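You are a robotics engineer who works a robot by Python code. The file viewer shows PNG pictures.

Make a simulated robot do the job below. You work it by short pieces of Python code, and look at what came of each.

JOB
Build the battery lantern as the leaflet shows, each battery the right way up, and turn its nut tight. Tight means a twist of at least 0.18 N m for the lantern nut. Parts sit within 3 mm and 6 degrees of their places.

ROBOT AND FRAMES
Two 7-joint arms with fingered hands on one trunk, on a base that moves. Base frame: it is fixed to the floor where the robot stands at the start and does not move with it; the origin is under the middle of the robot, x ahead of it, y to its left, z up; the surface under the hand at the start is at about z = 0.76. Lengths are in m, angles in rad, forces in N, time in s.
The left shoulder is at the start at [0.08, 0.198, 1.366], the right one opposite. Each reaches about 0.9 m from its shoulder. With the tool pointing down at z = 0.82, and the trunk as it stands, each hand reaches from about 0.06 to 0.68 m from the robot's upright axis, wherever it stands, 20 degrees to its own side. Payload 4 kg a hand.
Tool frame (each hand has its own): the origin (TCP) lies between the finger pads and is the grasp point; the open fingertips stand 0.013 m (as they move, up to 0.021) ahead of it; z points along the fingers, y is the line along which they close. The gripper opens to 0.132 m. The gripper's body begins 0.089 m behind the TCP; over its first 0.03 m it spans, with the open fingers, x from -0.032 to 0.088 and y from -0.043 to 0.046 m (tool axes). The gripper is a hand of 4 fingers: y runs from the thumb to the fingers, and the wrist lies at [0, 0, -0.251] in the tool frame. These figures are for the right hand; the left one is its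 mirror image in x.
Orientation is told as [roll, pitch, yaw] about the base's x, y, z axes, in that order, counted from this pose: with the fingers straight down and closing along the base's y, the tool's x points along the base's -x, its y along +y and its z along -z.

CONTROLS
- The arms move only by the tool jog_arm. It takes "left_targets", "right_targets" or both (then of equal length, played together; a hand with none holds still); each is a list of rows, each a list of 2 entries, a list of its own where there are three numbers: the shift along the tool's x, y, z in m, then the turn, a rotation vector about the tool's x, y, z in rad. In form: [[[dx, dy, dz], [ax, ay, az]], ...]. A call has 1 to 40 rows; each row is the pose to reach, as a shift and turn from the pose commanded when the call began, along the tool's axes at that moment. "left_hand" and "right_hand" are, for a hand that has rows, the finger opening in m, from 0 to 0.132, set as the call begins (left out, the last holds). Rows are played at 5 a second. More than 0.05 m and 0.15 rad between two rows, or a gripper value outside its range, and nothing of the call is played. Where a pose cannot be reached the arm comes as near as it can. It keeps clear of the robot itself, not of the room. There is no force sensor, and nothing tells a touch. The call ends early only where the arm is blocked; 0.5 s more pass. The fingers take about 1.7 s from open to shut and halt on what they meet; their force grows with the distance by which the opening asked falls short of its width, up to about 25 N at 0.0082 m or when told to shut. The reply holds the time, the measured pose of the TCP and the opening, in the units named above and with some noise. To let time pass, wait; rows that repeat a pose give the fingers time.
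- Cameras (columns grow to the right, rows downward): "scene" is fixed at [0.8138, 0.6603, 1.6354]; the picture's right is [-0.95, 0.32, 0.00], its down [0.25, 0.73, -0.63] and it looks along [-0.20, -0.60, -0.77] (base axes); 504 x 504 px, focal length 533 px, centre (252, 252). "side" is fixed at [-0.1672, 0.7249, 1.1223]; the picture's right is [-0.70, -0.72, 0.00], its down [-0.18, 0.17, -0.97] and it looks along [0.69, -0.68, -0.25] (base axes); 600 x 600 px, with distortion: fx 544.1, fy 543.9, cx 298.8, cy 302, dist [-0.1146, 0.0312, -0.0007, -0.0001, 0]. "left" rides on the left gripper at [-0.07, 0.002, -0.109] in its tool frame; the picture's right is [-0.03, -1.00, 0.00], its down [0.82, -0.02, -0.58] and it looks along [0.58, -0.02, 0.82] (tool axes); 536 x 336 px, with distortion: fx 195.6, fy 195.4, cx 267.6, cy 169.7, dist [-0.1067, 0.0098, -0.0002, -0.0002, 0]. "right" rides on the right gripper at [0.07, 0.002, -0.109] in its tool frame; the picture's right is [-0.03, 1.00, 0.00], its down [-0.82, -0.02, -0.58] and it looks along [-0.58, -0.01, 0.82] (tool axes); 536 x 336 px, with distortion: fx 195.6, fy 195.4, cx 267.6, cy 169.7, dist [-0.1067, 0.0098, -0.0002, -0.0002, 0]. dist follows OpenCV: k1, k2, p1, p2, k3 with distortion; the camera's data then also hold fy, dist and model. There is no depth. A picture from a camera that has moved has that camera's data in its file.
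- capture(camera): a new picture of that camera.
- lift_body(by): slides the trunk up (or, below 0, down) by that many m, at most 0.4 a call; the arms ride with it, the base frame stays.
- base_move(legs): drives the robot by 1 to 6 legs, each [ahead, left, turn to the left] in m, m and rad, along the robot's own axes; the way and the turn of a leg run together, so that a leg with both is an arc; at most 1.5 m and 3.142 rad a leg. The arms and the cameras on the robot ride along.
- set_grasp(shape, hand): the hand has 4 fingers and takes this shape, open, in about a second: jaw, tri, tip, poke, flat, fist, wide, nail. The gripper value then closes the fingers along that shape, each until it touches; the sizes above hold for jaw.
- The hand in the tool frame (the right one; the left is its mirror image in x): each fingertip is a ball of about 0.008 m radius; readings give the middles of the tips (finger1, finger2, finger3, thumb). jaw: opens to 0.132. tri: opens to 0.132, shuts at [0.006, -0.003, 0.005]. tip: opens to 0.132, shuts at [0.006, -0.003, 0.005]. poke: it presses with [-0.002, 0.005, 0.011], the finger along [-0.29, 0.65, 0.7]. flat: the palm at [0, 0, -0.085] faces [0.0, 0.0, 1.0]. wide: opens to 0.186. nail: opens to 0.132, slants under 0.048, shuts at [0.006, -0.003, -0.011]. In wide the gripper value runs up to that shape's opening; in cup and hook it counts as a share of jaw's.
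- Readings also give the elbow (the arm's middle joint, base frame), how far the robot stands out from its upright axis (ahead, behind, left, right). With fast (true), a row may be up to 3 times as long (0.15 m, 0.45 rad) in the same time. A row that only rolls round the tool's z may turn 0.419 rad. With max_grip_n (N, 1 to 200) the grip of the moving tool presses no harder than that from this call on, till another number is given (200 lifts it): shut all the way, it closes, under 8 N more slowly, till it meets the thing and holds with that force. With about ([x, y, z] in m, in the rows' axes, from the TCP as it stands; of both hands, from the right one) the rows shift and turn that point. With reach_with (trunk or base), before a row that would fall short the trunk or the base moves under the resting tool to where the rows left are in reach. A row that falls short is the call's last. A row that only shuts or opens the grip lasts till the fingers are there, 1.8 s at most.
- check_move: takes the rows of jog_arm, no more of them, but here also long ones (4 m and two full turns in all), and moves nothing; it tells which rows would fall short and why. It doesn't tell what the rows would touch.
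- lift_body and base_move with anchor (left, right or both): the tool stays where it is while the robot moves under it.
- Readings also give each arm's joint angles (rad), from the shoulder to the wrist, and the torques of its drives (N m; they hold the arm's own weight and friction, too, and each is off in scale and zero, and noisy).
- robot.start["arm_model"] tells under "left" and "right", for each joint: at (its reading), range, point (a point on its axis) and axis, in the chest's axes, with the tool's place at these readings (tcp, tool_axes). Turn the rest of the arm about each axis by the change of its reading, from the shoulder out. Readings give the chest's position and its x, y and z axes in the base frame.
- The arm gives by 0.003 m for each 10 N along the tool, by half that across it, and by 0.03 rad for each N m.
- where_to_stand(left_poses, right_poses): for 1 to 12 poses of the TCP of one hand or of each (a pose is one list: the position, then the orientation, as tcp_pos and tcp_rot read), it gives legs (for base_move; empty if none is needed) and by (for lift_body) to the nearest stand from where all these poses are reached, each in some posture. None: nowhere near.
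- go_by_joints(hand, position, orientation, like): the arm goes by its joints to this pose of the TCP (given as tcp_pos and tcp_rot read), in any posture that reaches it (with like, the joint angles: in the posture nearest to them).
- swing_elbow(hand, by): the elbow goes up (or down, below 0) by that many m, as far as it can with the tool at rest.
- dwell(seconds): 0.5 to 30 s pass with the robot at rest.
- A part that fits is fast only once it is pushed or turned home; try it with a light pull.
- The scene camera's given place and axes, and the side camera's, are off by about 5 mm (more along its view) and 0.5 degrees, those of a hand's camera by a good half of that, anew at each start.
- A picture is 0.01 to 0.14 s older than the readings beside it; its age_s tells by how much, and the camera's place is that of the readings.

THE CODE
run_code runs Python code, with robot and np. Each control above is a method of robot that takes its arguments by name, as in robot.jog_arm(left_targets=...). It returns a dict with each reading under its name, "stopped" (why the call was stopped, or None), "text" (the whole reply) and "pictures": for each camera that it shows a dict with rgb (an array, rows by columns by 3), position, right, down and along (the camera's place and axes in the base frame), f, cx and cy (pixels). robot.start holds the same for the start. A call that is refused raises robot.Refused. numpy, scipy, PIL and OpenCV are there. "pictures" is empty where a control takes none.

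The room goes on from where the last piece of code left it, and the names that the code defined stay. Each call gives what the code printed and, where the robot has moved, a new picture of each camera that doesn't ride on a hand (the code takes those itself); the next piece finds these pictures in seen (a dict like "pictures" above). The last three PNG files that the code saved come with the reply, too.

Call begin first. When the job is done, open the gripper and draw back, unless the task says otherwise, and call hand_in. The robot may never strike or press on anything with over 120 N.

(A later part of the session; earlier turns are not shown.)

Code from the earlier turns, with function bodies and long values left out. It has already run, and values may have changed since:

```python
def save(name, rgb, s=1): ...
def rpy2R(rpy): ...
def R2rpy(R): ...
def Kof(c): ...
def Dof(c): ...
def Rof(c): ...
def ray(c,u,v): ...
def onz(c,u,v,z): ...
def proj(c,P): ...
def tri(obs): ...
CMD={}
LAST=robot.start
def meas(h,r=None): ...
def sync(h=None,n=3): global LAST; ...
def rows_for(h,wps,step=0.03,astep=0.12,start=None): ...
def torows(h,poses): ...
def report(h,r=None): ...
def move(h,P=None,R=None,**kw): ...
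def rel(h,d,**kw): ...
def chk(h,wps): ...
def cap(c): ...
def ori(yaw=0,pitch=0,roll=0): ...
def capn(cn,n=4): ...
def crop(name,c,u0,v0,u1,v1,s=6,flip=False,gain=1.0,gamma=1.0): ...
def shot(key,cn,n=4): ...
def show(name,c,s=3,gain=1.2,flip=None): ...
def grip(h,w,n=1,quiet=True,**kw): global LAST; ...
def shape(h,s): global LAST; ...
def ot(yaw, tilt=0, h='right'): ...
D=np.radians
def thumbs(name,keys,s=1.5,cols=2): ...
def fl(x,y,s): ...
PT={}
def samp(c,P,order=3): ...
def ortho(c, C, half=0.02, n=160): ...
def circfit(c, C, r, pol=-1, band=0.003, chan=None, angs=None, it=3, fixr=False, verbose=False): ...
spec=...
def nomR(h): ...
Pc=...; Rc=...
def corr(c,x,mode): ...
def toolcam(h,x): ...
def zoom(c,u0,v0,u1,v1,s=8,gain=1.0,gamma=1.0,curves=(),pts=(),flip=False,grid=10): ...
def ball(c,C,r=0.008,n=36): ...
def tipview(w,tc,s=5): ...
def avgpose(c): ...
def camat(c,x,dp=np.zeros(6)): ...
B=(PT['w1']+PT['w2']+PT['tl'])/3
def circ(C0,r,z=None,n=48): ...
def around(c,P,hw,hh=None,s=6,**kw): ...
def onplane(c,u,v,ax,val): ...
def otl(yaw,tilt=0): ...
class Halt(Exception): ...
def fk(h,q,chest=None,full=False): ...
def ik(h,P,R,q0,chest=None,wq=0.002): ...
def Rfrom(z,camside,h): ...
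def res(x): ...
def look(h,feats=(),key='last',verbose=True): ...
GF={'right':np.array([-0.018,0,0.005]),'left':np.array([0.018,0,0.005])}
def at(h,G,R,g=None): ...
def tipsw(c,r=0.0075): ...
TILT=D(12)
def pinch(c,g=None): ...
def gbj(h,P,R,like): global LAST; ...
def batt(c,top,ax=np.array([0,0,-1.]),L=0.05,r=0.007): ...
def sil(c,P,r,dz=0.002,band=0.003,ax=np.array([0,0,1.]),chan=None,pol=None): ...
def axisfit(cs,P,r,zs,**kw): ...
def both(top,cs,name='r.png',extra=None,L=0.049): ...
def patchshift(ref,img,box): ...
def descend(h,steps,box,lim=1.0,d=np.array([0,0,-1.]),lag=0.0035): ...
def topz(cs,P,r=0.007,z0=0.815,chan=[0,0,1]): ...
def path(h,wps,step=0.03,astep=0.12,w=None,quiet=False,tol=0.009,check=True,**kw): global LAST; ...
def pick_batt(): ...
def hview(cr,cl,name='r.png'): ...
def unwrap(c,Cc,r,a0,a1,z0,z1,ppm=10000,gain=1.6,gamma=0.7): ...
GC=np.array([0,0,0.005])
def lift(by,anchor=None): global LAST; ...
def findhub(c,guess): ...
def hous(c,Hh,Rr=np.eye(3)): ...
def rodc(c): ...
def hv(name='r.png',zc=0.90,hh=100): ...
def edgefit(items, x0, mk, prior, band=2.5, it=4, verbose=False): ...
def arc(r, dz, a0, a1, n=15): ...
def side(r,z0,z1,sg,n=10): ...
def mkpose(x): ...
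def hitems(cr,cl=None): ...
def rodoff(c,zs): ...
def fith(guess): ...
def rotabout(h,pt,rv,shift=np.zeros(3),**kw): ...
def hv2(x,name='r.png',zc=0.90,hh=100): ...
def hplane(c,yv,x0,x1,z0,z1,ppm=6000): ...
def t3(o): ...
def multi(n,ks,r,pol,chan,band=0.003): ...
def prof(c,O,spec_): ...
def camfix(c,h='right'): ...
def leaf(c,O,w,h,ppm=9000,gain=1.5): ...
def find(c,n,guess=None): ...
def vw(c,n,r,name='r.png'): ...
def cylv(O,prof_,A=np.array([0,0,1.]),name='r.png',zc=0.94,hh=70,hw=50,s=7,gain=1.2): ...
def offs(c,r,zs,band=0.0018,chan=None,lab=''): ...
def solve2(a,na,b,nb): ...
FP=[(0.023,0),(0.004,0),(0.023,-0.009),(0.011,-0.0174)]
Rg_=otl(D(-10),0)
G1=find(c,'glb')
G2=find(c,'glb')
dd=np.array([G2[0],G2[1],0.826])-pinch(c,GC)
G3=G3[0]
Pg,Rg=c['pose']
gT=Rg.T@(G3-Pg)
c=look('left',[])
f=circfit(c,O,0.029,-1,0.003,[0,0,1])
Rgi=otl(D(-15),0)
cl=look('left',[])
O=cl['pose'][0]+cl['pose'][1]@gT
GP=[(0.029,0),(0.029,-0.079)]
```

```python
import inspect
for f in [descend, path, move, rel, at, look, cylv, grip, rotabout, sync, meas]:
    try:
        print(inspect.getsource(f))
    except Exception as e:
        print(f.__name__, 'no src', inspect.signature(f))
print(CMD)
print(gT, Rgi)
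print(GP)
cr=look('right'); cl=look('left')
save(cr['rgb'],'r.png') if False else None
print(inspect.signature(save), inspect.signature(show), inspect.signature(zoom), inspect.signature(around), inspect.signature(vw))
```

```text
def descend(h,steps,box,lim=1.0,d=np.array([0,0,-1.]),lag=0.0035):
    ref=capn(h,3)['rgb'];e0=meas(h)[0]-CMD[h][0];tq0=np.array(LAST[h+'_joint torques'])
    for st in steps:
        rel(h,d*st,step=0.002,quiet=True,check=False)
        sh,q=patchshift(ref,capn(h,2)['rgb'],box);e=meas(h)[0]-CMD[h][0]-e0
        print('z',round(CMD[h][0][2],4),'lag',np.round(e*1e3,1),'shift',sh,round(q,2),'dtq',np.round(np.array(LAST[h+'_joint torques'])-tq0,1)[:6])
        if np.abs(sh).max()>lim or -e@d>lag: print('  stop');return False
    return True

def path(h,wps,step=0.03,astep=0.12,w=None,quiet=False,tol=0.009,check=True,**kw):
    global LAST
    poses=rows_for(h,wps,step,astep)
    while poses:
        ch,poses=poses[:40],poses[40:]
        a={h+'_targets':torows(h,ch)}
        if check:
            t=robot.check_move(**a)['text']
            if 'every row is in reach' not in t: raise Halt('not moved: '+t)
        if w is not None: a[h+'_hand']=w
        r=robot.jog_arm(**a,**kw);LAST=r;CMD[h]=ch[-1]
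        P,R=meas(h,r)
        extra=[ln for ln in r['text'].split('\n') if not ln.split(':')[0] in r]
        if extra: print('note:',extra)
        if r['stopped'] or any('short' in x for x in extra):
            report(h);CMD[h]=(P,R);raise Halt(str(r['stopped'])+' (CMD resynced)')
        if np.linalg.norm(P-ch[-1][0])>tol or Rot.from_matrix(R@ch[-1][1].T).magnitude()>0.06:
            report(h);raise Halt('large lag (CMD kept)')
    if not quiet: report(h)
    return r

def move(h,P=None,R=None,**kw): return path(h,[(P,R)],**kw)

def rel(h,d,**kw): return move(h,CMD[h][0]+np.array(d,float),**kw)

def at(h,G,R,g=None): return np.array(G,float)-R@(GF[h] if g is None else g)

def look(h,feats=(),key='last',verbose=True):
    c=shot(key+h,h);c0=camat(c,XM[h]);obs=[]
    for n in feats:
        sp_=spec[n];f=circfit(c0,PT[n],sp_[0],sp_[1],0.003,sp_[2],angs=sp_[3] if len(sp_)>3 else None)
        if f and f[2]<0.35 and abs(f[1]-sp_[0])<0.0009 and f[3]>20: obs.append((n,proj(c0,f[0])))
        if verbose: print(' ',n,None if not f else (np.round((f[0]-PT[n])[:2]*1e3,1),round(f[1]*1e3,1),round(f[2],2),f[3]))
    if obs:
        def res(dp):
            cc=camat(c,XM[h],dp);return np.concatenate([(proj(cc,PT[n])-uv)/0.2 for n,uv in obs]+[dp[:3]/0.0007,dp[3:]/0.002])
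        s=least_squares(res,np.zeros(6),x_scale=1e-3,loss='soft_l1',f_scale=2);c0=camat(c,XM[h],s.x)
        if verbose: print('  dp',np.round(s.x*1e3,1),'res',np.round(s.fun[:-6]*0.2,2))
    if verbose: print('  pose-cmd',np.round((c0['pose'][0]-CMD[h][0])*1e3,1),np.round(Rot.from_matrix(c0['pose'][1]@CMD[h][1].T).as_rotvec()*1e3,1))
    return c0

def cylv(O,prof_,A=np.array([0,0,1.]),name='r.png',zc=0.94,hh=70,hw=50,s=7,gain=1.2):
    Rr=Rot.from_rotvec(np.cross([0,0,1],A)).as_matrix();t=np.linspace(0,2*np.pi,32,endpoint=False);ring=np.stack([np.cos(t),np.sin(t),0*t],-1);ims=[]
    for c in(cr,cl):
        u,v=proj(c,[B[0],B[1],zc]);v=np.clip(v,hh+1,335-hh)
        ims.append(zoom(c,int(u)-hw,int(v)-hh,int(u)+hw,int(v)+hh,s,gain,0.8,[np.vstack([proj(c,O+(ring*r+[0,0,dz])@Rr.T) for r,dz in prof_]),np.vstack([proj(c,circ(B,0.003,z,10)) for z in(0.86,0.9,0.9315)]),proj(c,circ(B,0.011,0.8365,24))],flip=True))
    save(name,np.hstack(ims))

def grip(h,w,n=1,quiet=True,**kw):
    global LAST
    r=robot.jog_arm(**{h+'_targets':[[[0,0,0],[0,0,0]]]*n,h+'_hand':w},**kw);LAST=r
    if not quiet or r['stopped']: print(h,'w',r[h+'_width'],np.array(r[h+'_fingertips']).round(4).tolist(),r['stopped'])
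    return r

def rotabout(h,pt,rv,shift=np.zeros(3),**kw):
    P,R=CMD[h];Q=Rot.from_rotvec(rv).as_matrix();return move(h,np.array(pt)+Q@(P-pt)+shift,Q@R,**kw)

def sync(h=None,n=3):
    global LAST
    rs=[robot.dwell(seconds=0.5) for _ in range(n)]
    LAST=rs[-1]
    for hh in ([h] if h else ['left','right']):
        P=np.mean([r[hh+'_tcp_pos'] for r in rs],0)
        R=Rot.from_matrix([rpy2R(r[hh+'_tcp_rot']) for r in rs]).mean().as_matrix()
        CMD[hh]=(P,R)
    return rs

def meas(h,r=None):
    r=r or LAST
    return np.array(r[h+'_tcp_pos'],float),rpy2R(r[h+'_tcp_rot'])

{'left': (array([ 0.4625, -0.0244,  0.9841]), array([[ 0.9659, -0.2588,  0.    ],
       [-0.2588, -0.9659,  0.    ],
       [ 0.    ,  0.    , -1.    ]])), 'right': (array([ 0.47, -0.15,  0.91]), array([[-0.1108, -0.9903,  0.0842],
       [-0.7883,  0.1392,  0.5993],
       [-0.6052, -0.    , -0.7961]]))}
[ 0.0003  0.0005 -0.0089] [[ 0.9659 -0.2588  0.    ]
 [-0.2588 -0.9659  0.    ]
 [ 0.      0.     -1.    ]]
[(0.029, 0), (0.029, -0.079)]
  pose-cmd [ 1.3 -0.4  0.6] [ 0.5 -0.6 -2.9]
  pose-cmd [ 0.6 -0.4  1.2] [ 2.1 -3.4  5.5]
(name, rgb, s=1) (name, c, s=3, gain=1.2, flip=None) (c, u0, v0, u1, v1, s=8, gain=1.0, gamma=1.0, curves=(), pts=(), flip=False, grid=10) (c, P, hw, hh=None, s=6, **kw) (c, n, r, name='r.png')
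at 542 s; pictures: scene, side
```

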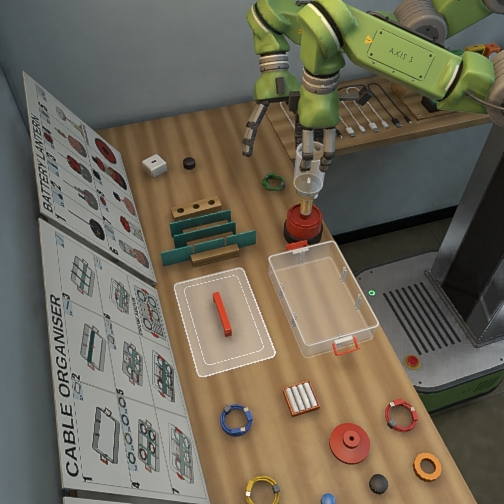

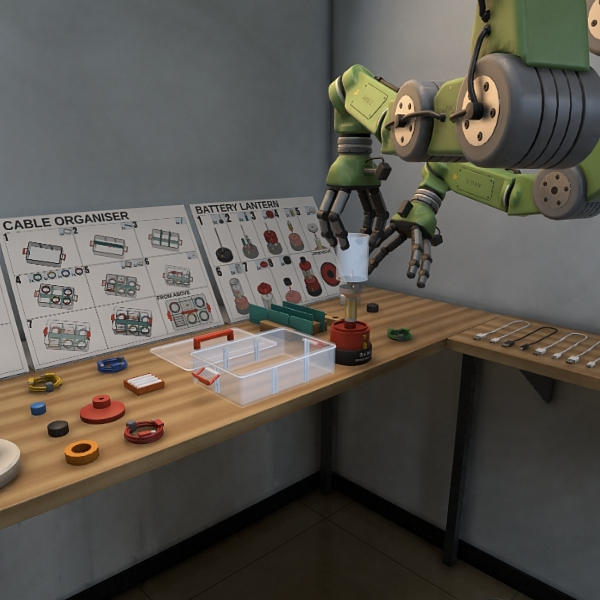

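```python
def Og(): 
    P,R=CMD['left'];return P+R@gT
print(Og())
tq0=np.array(LAST['left_joint torques'])
for st in [0.008,0.005,0.005,0.005,0.012]:
    rel('left',[0,0,-st],step=0.003,quiet=True,check=False)
    print(np.round(Og(),4),np.round((meas('left')[0]-CMD['left'][0])*1e3,1),np.round(np.array(LAST['left_joint torques'])-tq0,1),LAST['left_width'])
cr=look('right'); cl=look('left')
cylv(Og(),GP,zc=0.89,hh=90)
```

```text
[ 0.4626 -0.025   0.993 ]
[ 0.4626 -0.025   0.985 ] [ 0.2 -0.3  2.3] [ 0.  -1.  -0.1  0.4 -0.1  0.1 -0. ] 0.0414
[ 0.4626 -0.025   0.98  ] [ 0.4 -1.1  1.5] [-0.2 -0.7  0.   0.5 -0.1  0.1  0. ] 0.0414
[ 0.4626 -0.025   0.975 ] [0.  0.7 1.3] [-0.1 -1.  -0.1  0.4 -0.1  0.1 -0. ] 0.0414
[ 0.4626 -0.025   0.97  ] [ 1.3 -0.1  2. ] [-0.2 -0.1 -0.5  0.4 -0.1  0.1 -0. ] 0.0414
[ 0.4626 -0.025   0.958 ] [-0.6 -1.   1.8] [ 0.1 -0.2 -0.4  0.5 -0.1  0.2 -0. ] 0.0414
  pose-cmd [ 1.3 -0.4  0.6] [ 0.5 -0.5 -2.9]
  pose-cmd [0.4 0.1 1.4] [ 2.7 -4.3  6.8]
at 547 s; pictures: scene, side, r.png
```

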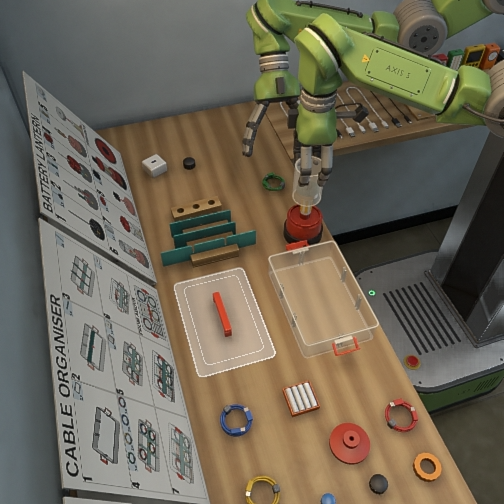

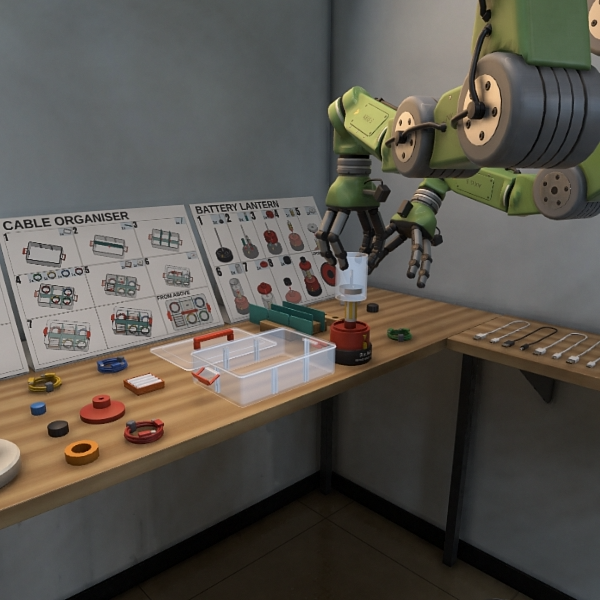

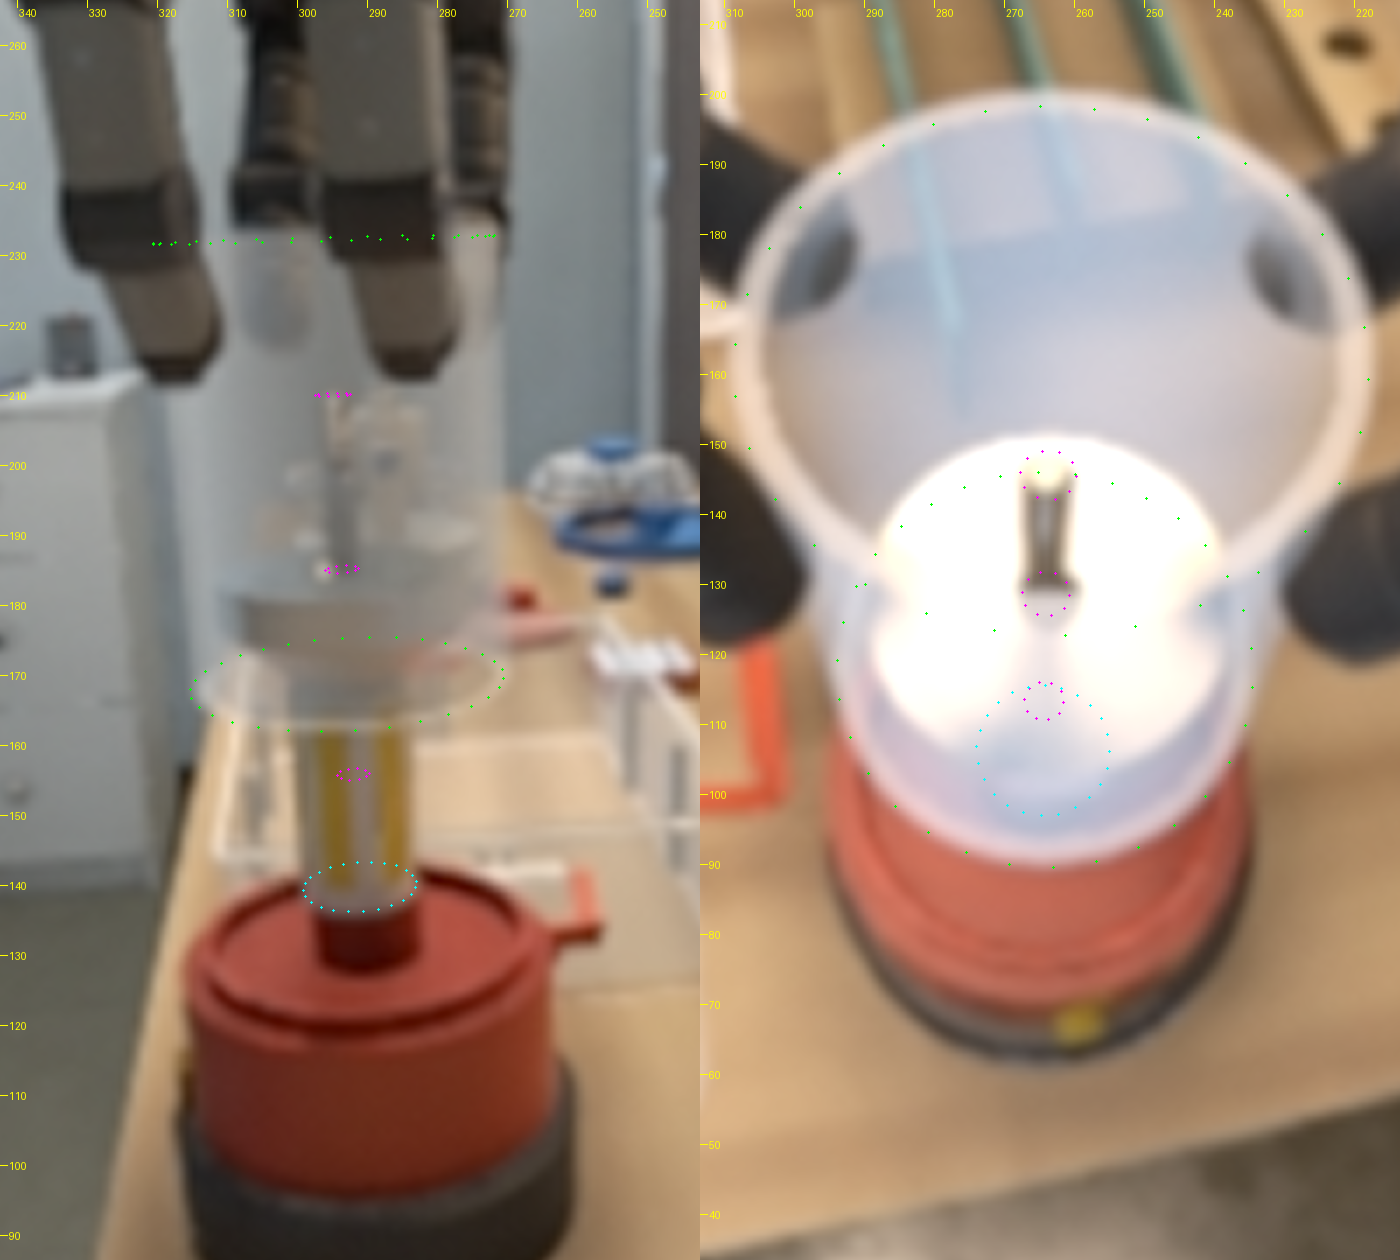

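```python
for st in [0.015,0.015,0.012,0.006]:
    rel('left',[0,0,-st],step=0.004,quiet=True,check=False)
    print(np.round(Og(),4),np.round((meas('left')[0]-CMD['left'][0])*1e3,1),np.round(np.array(LAST['left_joint torques'])-tq0,1),LAST['left_width'])
cr=look('right'); cl=look('left')
ims=[]
for c in (cr,cl):
    u,v=proj(c,[B[0],B[1],0.826])
    ims.append(zoom(c,int(u)-42,int(v)-40,int(u)+42,int(v)+40,10,1.3,0.8,[],flip=True))
save('r.png',np.hstack(ims))
ims=[]
for c in (cr,cl):
    u,v=proj(c,[B[0],B[1],0.826])
    ims.append(zoom(c,int(u)-42,int(v)-40,int(u)+42,int(v)+40,10,1.3,0.8,[proj(c,circ(B,0.029,Og()[2]-0.079+0.001,48)),proj(c,circ(B,0.030,0.826,48)),proj(c,circ(B,0.011,0.8365,24))],flip=True))
save('r2.png',np.hstack(ims))
```

```text
[ 0.4626 -0.025   0.943 ] [ 2.  -1.4  1. ] [-0.4 -1.2 -0.4  0.5 -0.1  0.2  0. ] 0.0414
[ 0.4626 -0.025   0.928 ] [ 0.1 -1.2  2.2] [-0.1 -0.4 -0.2  0.3 -0.1  0.1 -0. ] 0.0414
[ 0.4626 -0.025   0.916 ] [ 0.4 -0.9  1.5] [ 0.1 -0.9 -0.2  0.2 -0.1  0.1 -0. ] 0.0414
[ 0.4626 -0.025   0.91  ] [ 0.8 -0.4  2.3] [-0.3 -1.4 -0.3  0.5 -0.1  0.2  0. ] 0.0414
  pose-cmd [ 1.3 -0.4  0.6] [ 0.5 -0.5 -2.9]
  pose-cmd [ 0.3 -0.3  1.5] [ 3.  -3.6  6.2]
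at 552 s; pictures: scene, side, r.png, r2.png
```

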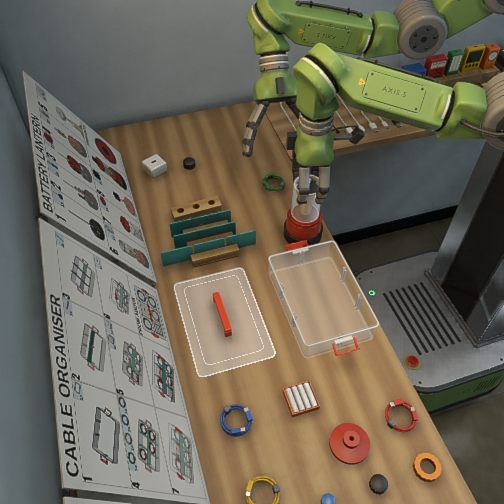

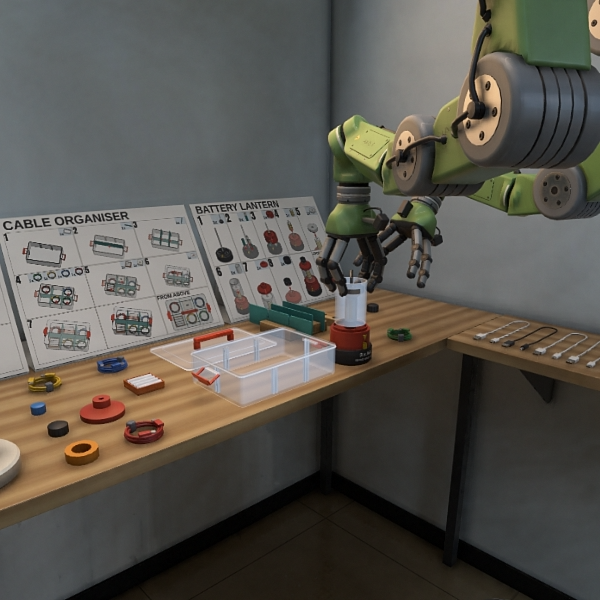

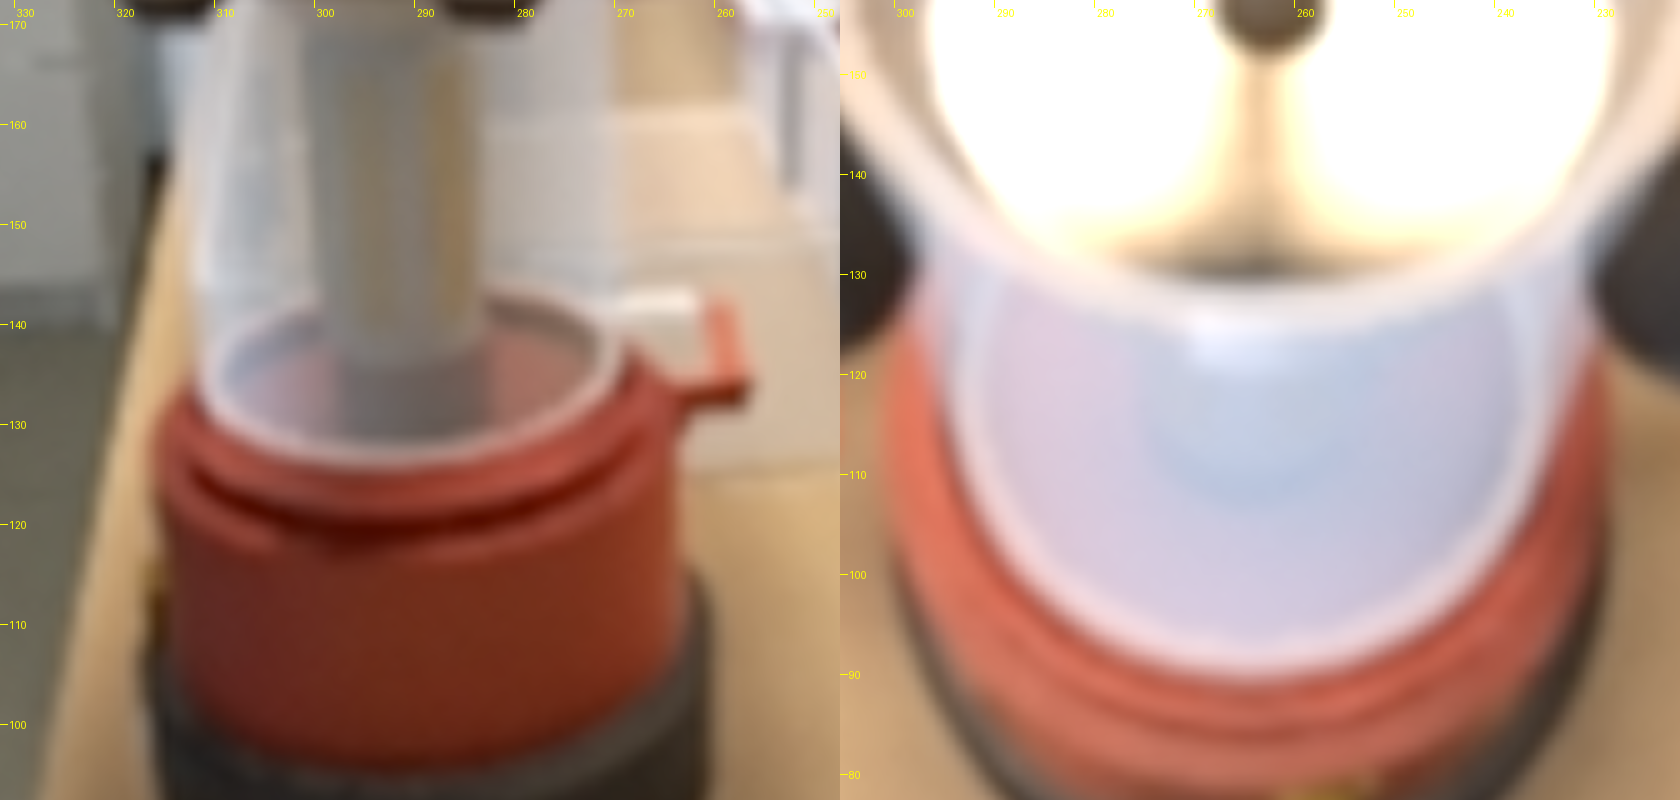

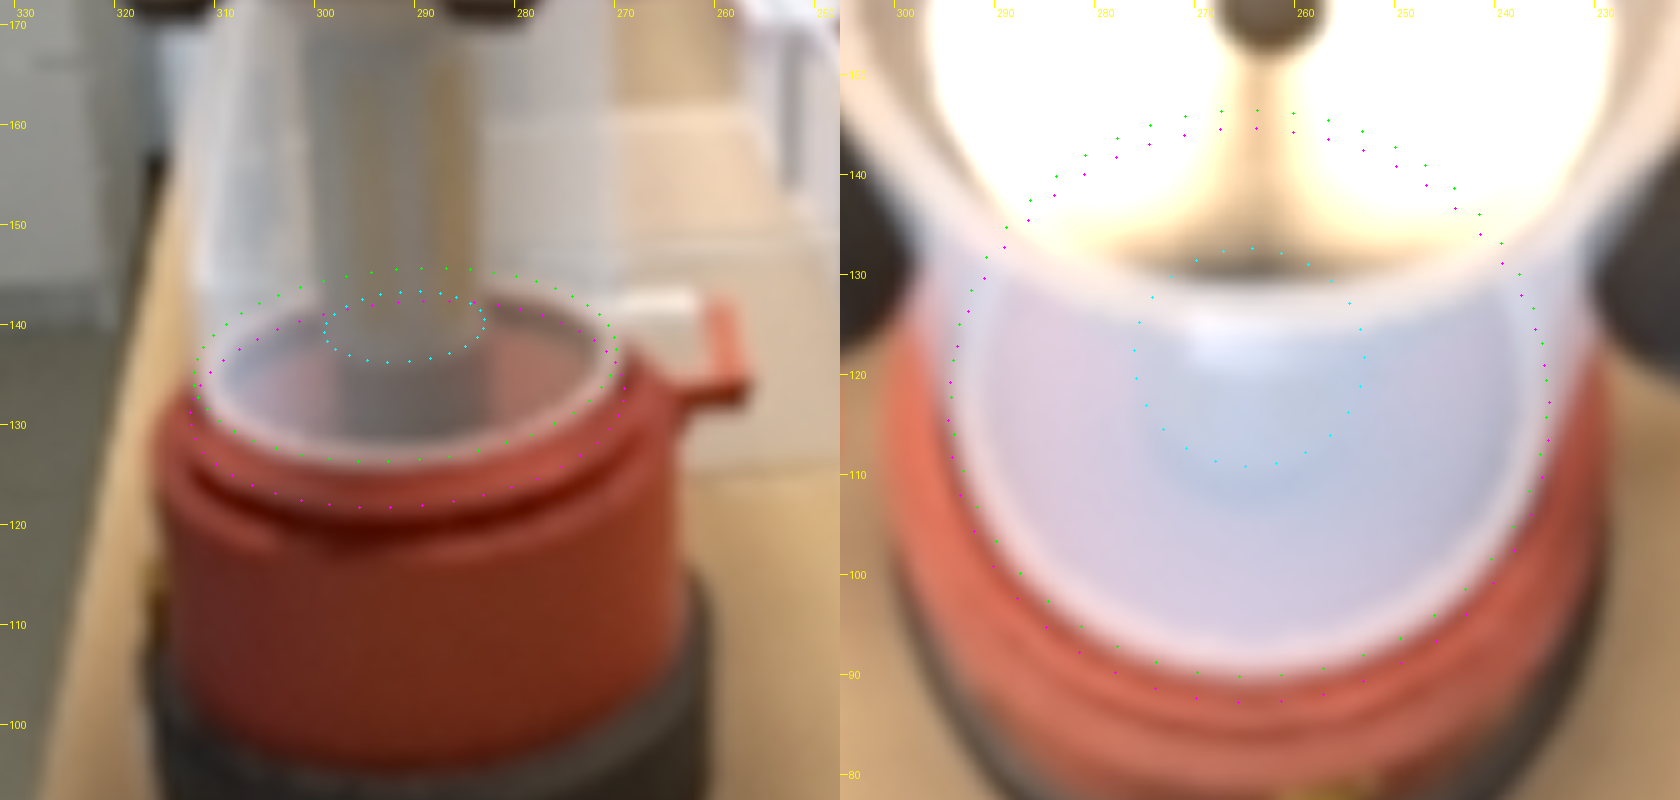

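```python
def avgst(h,n=2):
    rs=[robot.dwell(seconds=0.5) for _ in range(n)]
    return np.mean([r[h+'_tcp_pos'] for r in rs],0),np.mean([r[h+'_joint torques'] for r in rs],0)
P0,tq0=avgst('left'); e0=P0-CMD['left'][0]
ims=[]
for st in [0.003,0.002,0.002,0.002,0.002]:
    rel('left',[0,0,-st],step=0.002,quiet=True,check=False)
    P,tq=avgst('left')
    e=P-CMD['left'][0]-e0
    print(np.round(Og(),4),np.round(e*1e3,1),np.round(tq-tq0,1),LAST['left_width'])
    c=look('right',verbose=False);u,v=proj(c,[B[0],B[1],0.826])
    ims.append(zoom(c,int(u)-30,int(v)-25,int(u)+30,int(v)+25,9,1.4,0.8,[],flip=True))
    if e[2]>0.002 or (tq-tq0)[3]<-1.5 and False: break
while len(ims)<6: ims.append(ims[-1]*0)
save('r.png',np.vstack([np.hstack(ims[:3]),np.hstack(ims[3:6])]))
```

```text
[ 0.4626 -0.025   0.907 ] [-0.1 -0.5  0.4] [-0. -0.  0.  0.  0.  0. -0.] 0.0414
[ 0.4626 -0.025   0.905 ] [-0.5 -0.2  0.2] [ 0.   0.1 -0.  -0.   0.   0.   0. ] 0.0414
[ 0.4626 -0.025   0.903 ] [-1.4 -0.7  0.2] [ 0.  -0.  -0.1  0.   0.   0.   0. ] 0.0414
[ 0.4626 -0.025   0.901 ] [ 0.5  0.3 -0.9] [-0.  -0.  -0.1 -0.   0.   0.   0. ] 0.0414
[ 0.4626 -0.025   0.899 ] [0.1 0.2 0.3] [-0.1 -1.8 -1.9 -0.7  0.1  0.  -0. ] 0.0415
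at 564 s; pictures: scene, side, r.png
```

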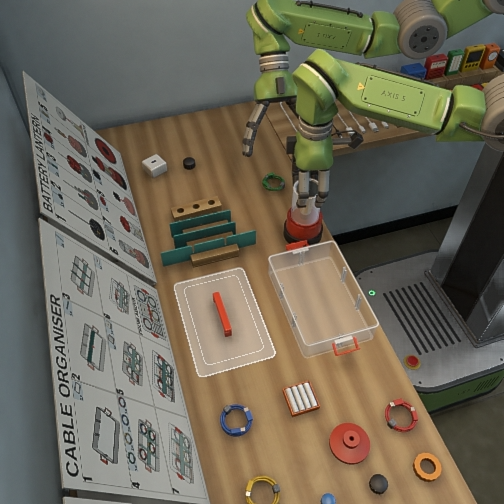

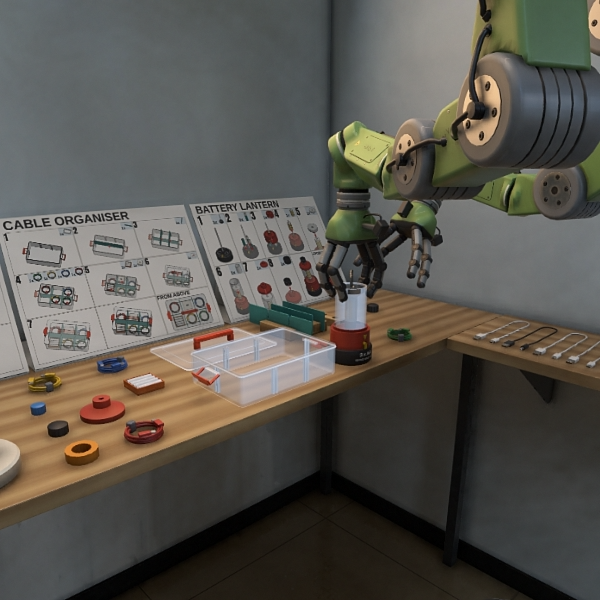

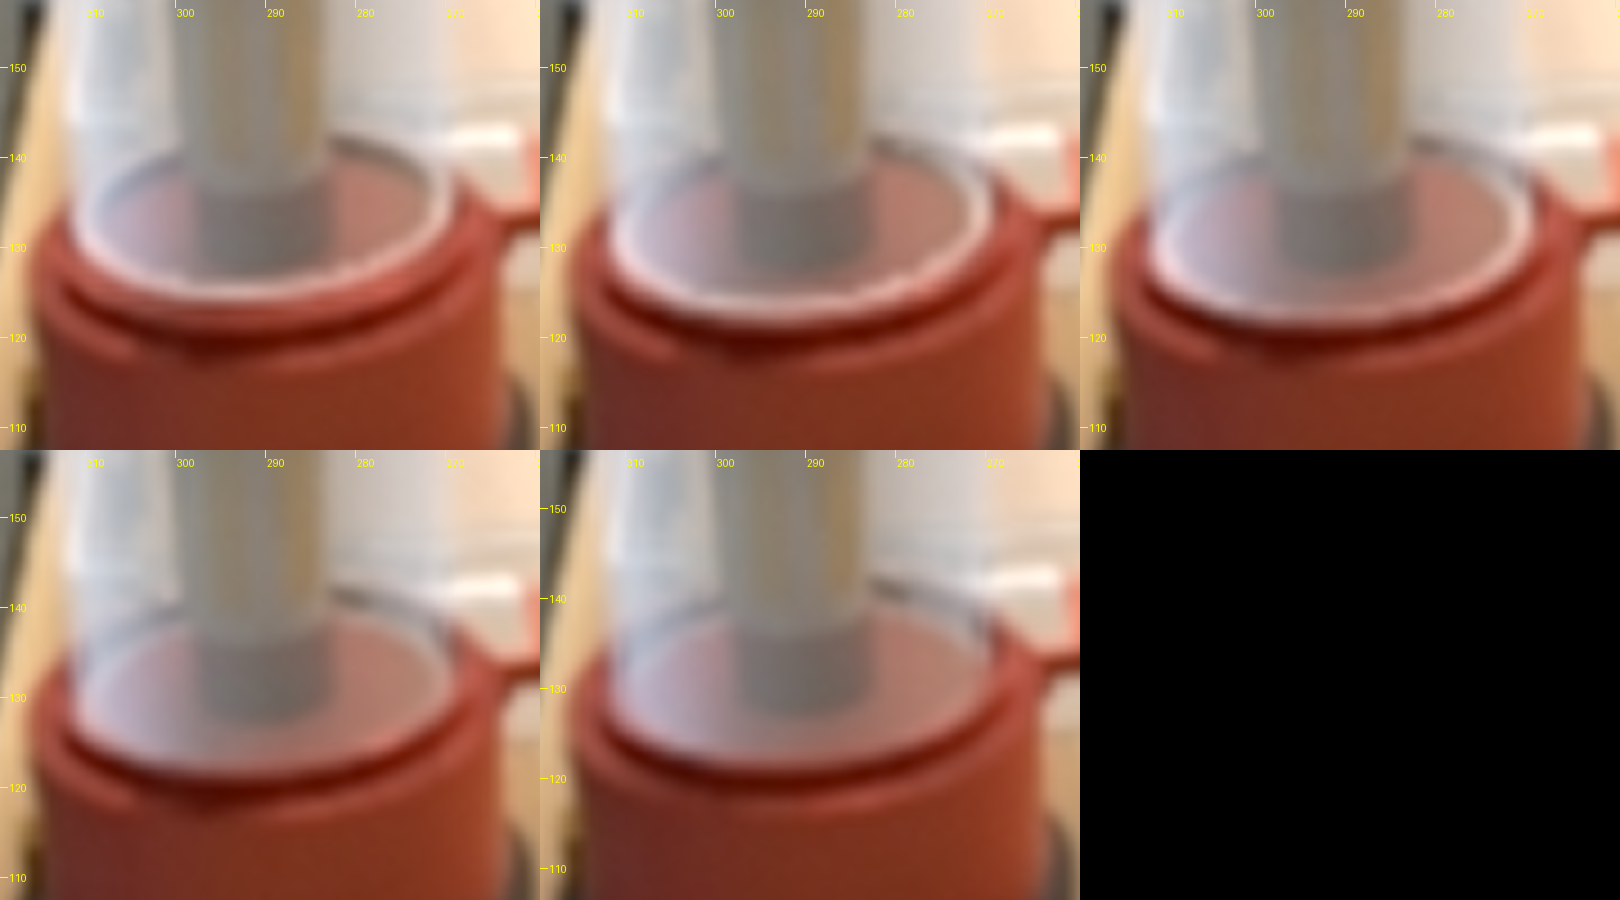

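```python
rel('left',[0,0,0.0007],quiet=True,check=False)
grip('left',0.07,6,quiet=False)
rel('left',[0,0,0.07],step=0.015,quiet=True)
cr=look('right'); cl=look('left')
cylv(np.array([B[0],B[1],0.9015]),GP,zc=0.87,hh=70)
```

```text
left w 0.0698 [[-0.019, 0.0425, 0.0049], [0.0183, 0.0433, 0.0051], [0.0187, -0.0431, 0.0052], [-0.0179, -0.0433, 0.0061]] None
  pose-cmd [ 1.3 -0.4  0.7] [ 0.5 -0.6 -2.9]
  pose-cmd [ 0.9 -0.3  1. ] [ 2.1 -4.3  6.6]
at 569 s; pictures: scene, side, r.png
```

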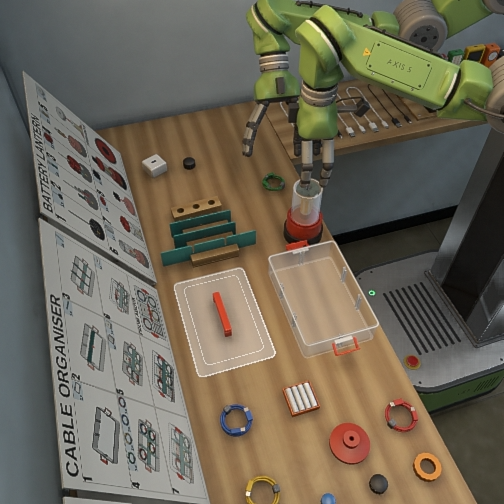

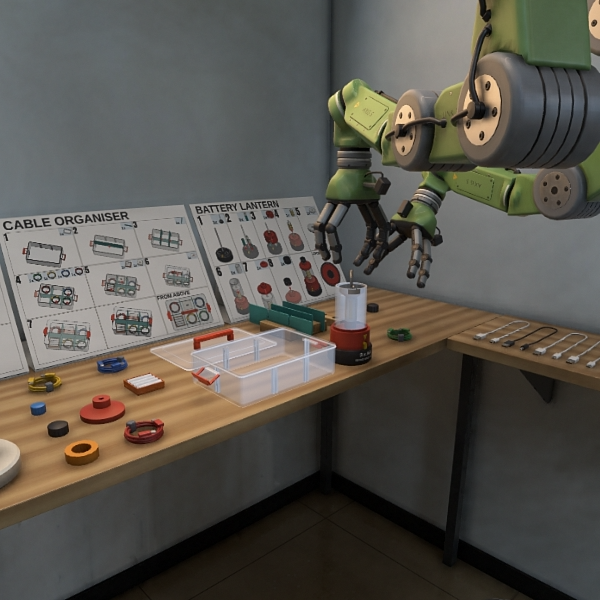

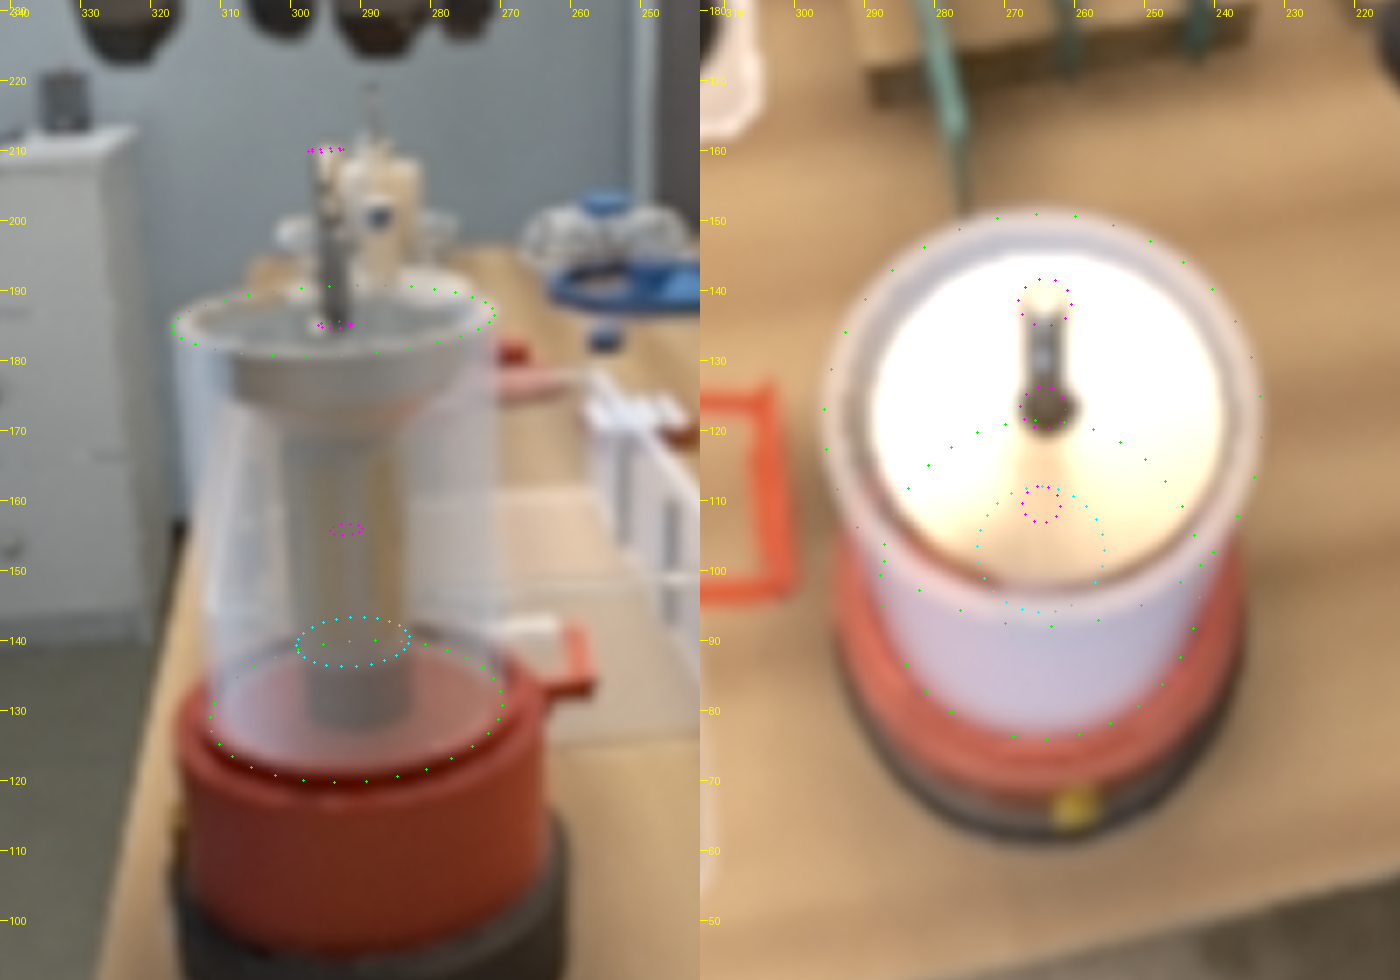

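```python
print(TILT, GF, spec['cap'])
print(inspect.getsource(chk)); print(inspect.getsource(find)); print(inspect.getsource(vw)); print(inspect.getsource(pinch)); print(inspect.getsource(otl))
Rc=otl(D(25),TILT)
Pc=at('left',PT['cap']+[0,0,0.07],Rc)
wps=[(CMD['left'][0]+[0,0,0.02],None),(np.array([0.48,0.15,0.97]),otl(D(5),TILT)),(Pc+[0,0,0.04],Rc),(Pc,Rc)]
print(chk('left',wps+[(at('left',PT['cap']+[0,0,-0.009],Rc),Rc)]))
```

```text
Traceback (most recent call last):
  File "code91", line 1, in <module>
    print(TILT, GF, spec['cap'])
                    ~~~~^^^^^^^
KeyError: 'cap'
at 569 s; pictures: none, as the robot has not moved
```

```python
print(TILT, GF, spec, PT)
Rc=otl(D(25),TILT)
Pc=at('left',PT['cap']+[0,0,0.07],Rc)
wps=[(CMD['left'][0]+[0,0,0.02],None),(np.array([0.48,0.15,0.97]),otl(D(5),TILT)),(Pc+[0,0,0.04],Rc),(Pc,Rc)]
print(chk('left',wps+[(at('left',PT['cap']+[0,0,-0.009],Rc),Rc)]))
```

```text
0.20943951023931956 {'right': array([-0.018,  0.   ,  0.005]), 'left': array([0.018, 0.   , 0.005])} {'w1': (0.012, -1, None), 'w2': (0.012, -1, None), 'tl': (0.012, -1, [-1, 1, 0.3]), 'hub': (0.009, -1, [0, 1, 0]), 'refl': (0.023, 0, None), 'b1': (0.007, -1, [0, 0, 1]), 'b2': (0.007, -1, [0, 0, 1]), 'b3': (0.007, -1, [0, 0, 1]), 't2': (0.007, -1, [0, 0, 1]), 't1': (0.007, -1, [0, 0, 1]), 'led': (0.0113, -1, [0, 0, 1]), 'glb': (0.0294, -1, [0, 0, 1])} {'w1': array([ 0.4837, -0.0256,  0.7992]), 'w2': array([ 0.452 , -0.0414,  0.7992]), 'tl': array([ 0.4541, -0.0062,  0.7993]), 'hub': array([ 0.681 , -0.2441,  0.8063]), 'refl': array([ 0.5355, -0.2721,  0.7784]), 'b1': array([ 0.6278, -0.1668,  0.8132]), 'b2': array([ 0.6639, -0.1653,  0.8131]), 'b3': array([ 0.6998, -0.1638,  0.8129]), 't2': array([ 0.4527, -0.0407,  0.8168]), 't1': array([ 0.4864, -0.0245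,  0.8166]), 'led': array([0.6303, 0.2759, 0.806 ]), 'cap': array([0.5616, 0.4221, 0.7858]), 'glb': array([0.5128, 0.3215, 0.84  ]), 'nutL': array([0.5471, 0.4947, 0.7726])}
every row is in reach
left fingertips at the last pose, as now bent (base frame): [[0.547, 0.369, 0.772], [0.579, 0.384, 0.78], [0.542, 0.461, 0.78], [0.511, 0.446, 0.771]]
{'stopped': None, 'text': 'every row is in reach\nleft fingertips at the last pose, as now bent (base frame): [[0.547, 0.369, 0.772], [0.579, 0.384, 0.78], [0.542, 0.461, 0.78], [0.511, 0.446, 0.771]]', 'every row is in reach': '', 'left fingertips at the last pose, as now bent (base frame)': [[0.547, 0.369, 0.772], [0.579, 0.384, 0.78], [0.542, 0.461, 0.78], [0.511, 0.446, 0.771]], 'pictures': {}}
at 569 s; pictures: scene, side
```

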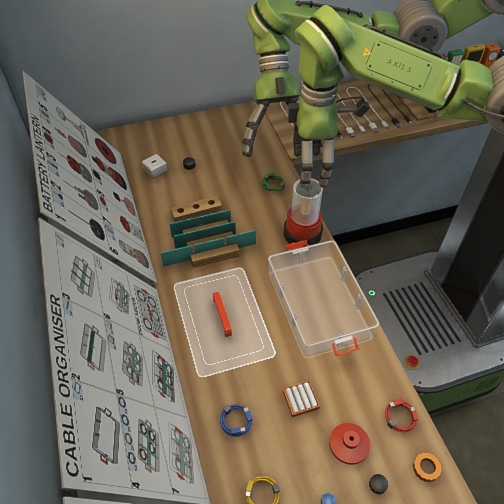

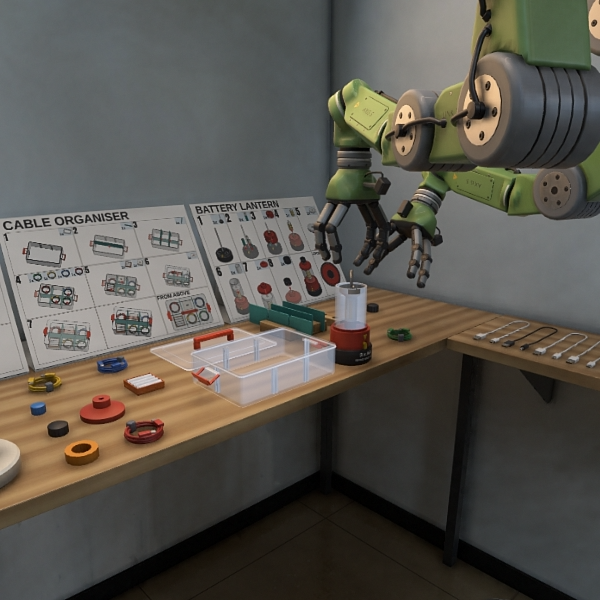

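```python
GN={'left':np.array([-0.018,0,0.005]),'right':np.array([0.018,0,0.005])}
Pc=at('left',PT['cap']+[0,0,0.06],Rc,GN['left'])
wps=[(CMD['left'][0]+[0,0,0.02],None),(np.array([0.48,0.15,0.97]),otl(D(5),TILT)),(Pc+[0,0,0.04],Rc),(Pc,Rc)]
r=chk('left',wps+[(at('left',PT['cap']+[0,0,-0.009],Rc,GN['left']),Rc)])
path('left',wps,w=0.05)
cl=look('left')
spec['cap']=(0.013,0,None)
save('r.png',zoom(cl,170,50,370,230,5,1.1,0.85,tipsw(cl)+[proj(cl,circ(PT['cap'],0.013,n=24)),proj(cl,circ(PT['cap'],0.033,0.767,n=48))],flip=True))
```

```text
every row is in reach
left fingertips at the last pose, as now bent (base frame): [[0.579, 0.384, 0.78], [0.611, 0.399, 0.788], [0.574, 0.476, 0.788], [0.542, 0.461, 0.779]]
[left] t=573.9 pos [0.5761 0.4296 0.8588] rot [-0.002  0.213 -2.702] err(mm) [-0.5  0.5  4.4] rerr [ 0.003 -0.002  0.004] w 0.0502 stopped None
  pose-cmd [-1.1  1.   3.6] [ 1.8 -3.9  3.5]
at 574 s; pictures: scene, side, r.png
```

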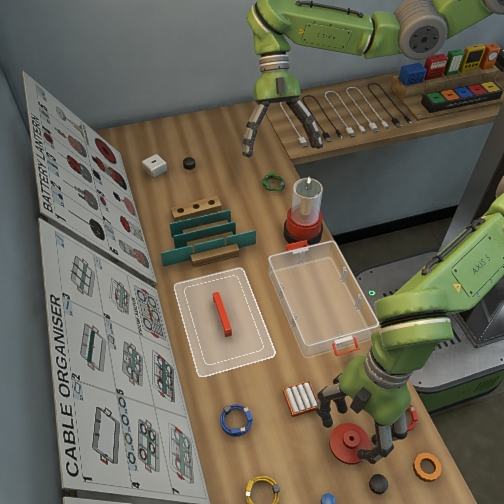

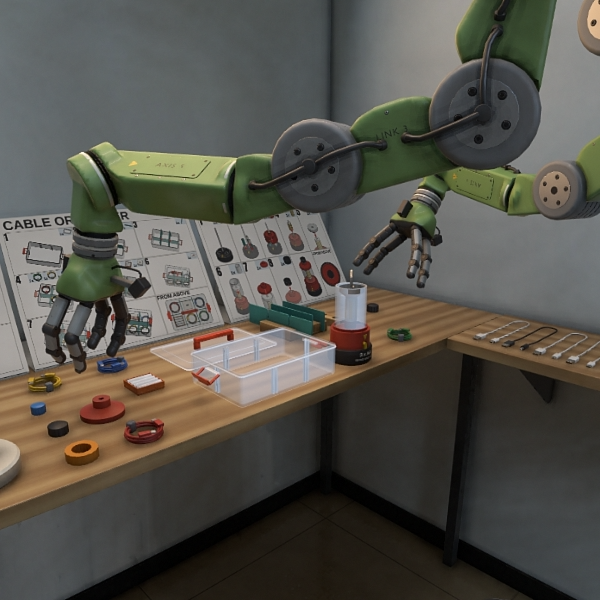

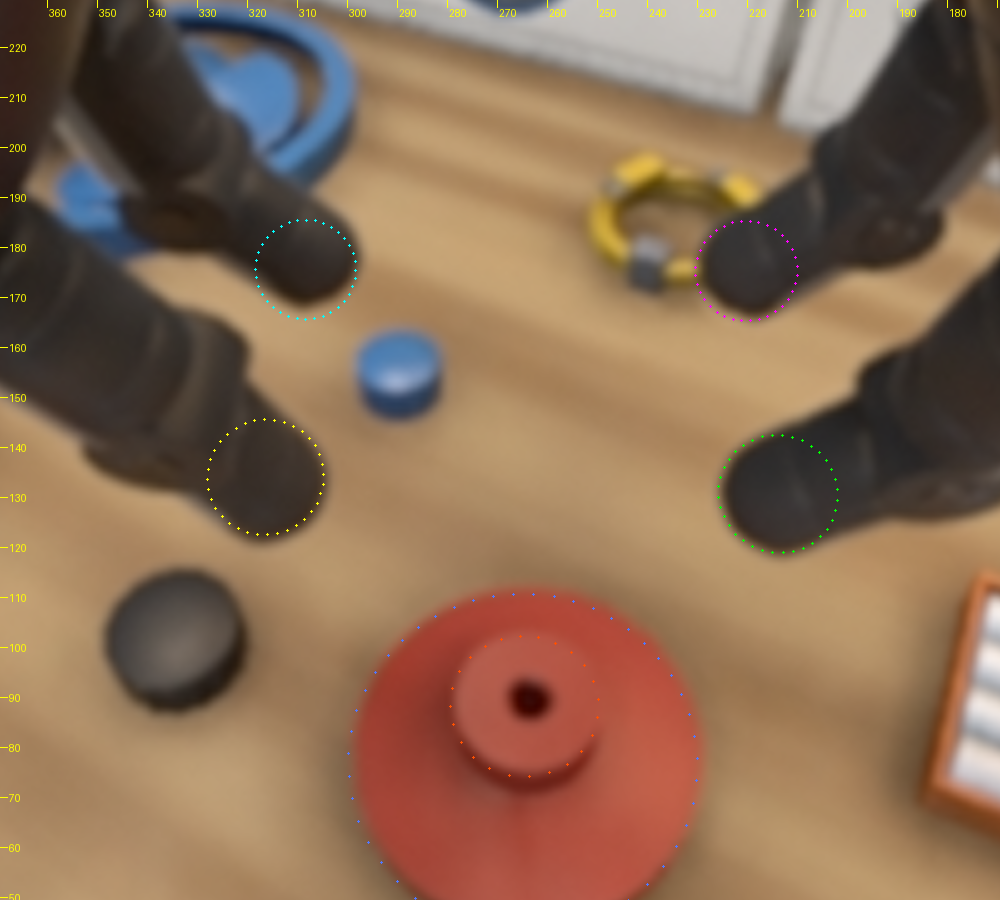

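```python
f=circfit(cl,PT['cap'],0.0037,1,0.002,[1,0,0]);print(f)
cs=capn('side',5)
C=PT['cap']
u,v=proj(cs,C-[0,0,0.012]);print(u,v)
a=zoom(cs,int(u)-35,int(v)-25,int(u)+35,int(v)+25,12,1.5,0.85,[])
b=zoom(cs,int(u)-35,int(v)-25,int(u)+35,int(v)+25,12,1.5,0.85,[proj(cs,circ(C,0.013,0.7858,32)),proj(cs,circ(C,0.013,0.776,32)),proj(cs,circ(C,0.033,0.767,48)),proj(cs,circ(C,0.033,0.761,48))])
save('r.png',np.hstack([a,b]))
C2=f[0]
save('r2.png',zoom(cl,220,30,310,120,10,1.2,0.85,[proj(cl,circ(C2,0.013,n=24)),proj(cl,circ(C2,0.013,0.776,n=24)),proj(cl,circ(C2,0.033,0.767,n=48))],flip=True))
```

```text
(array([0.5627, 0.4216, 0.7858]), np.float64(0.0034208645089510844), 0.1393911263071466, 72)
103.2055564604592 406.2221122133828
at 574 s; pictures: r.png, r2.png
```

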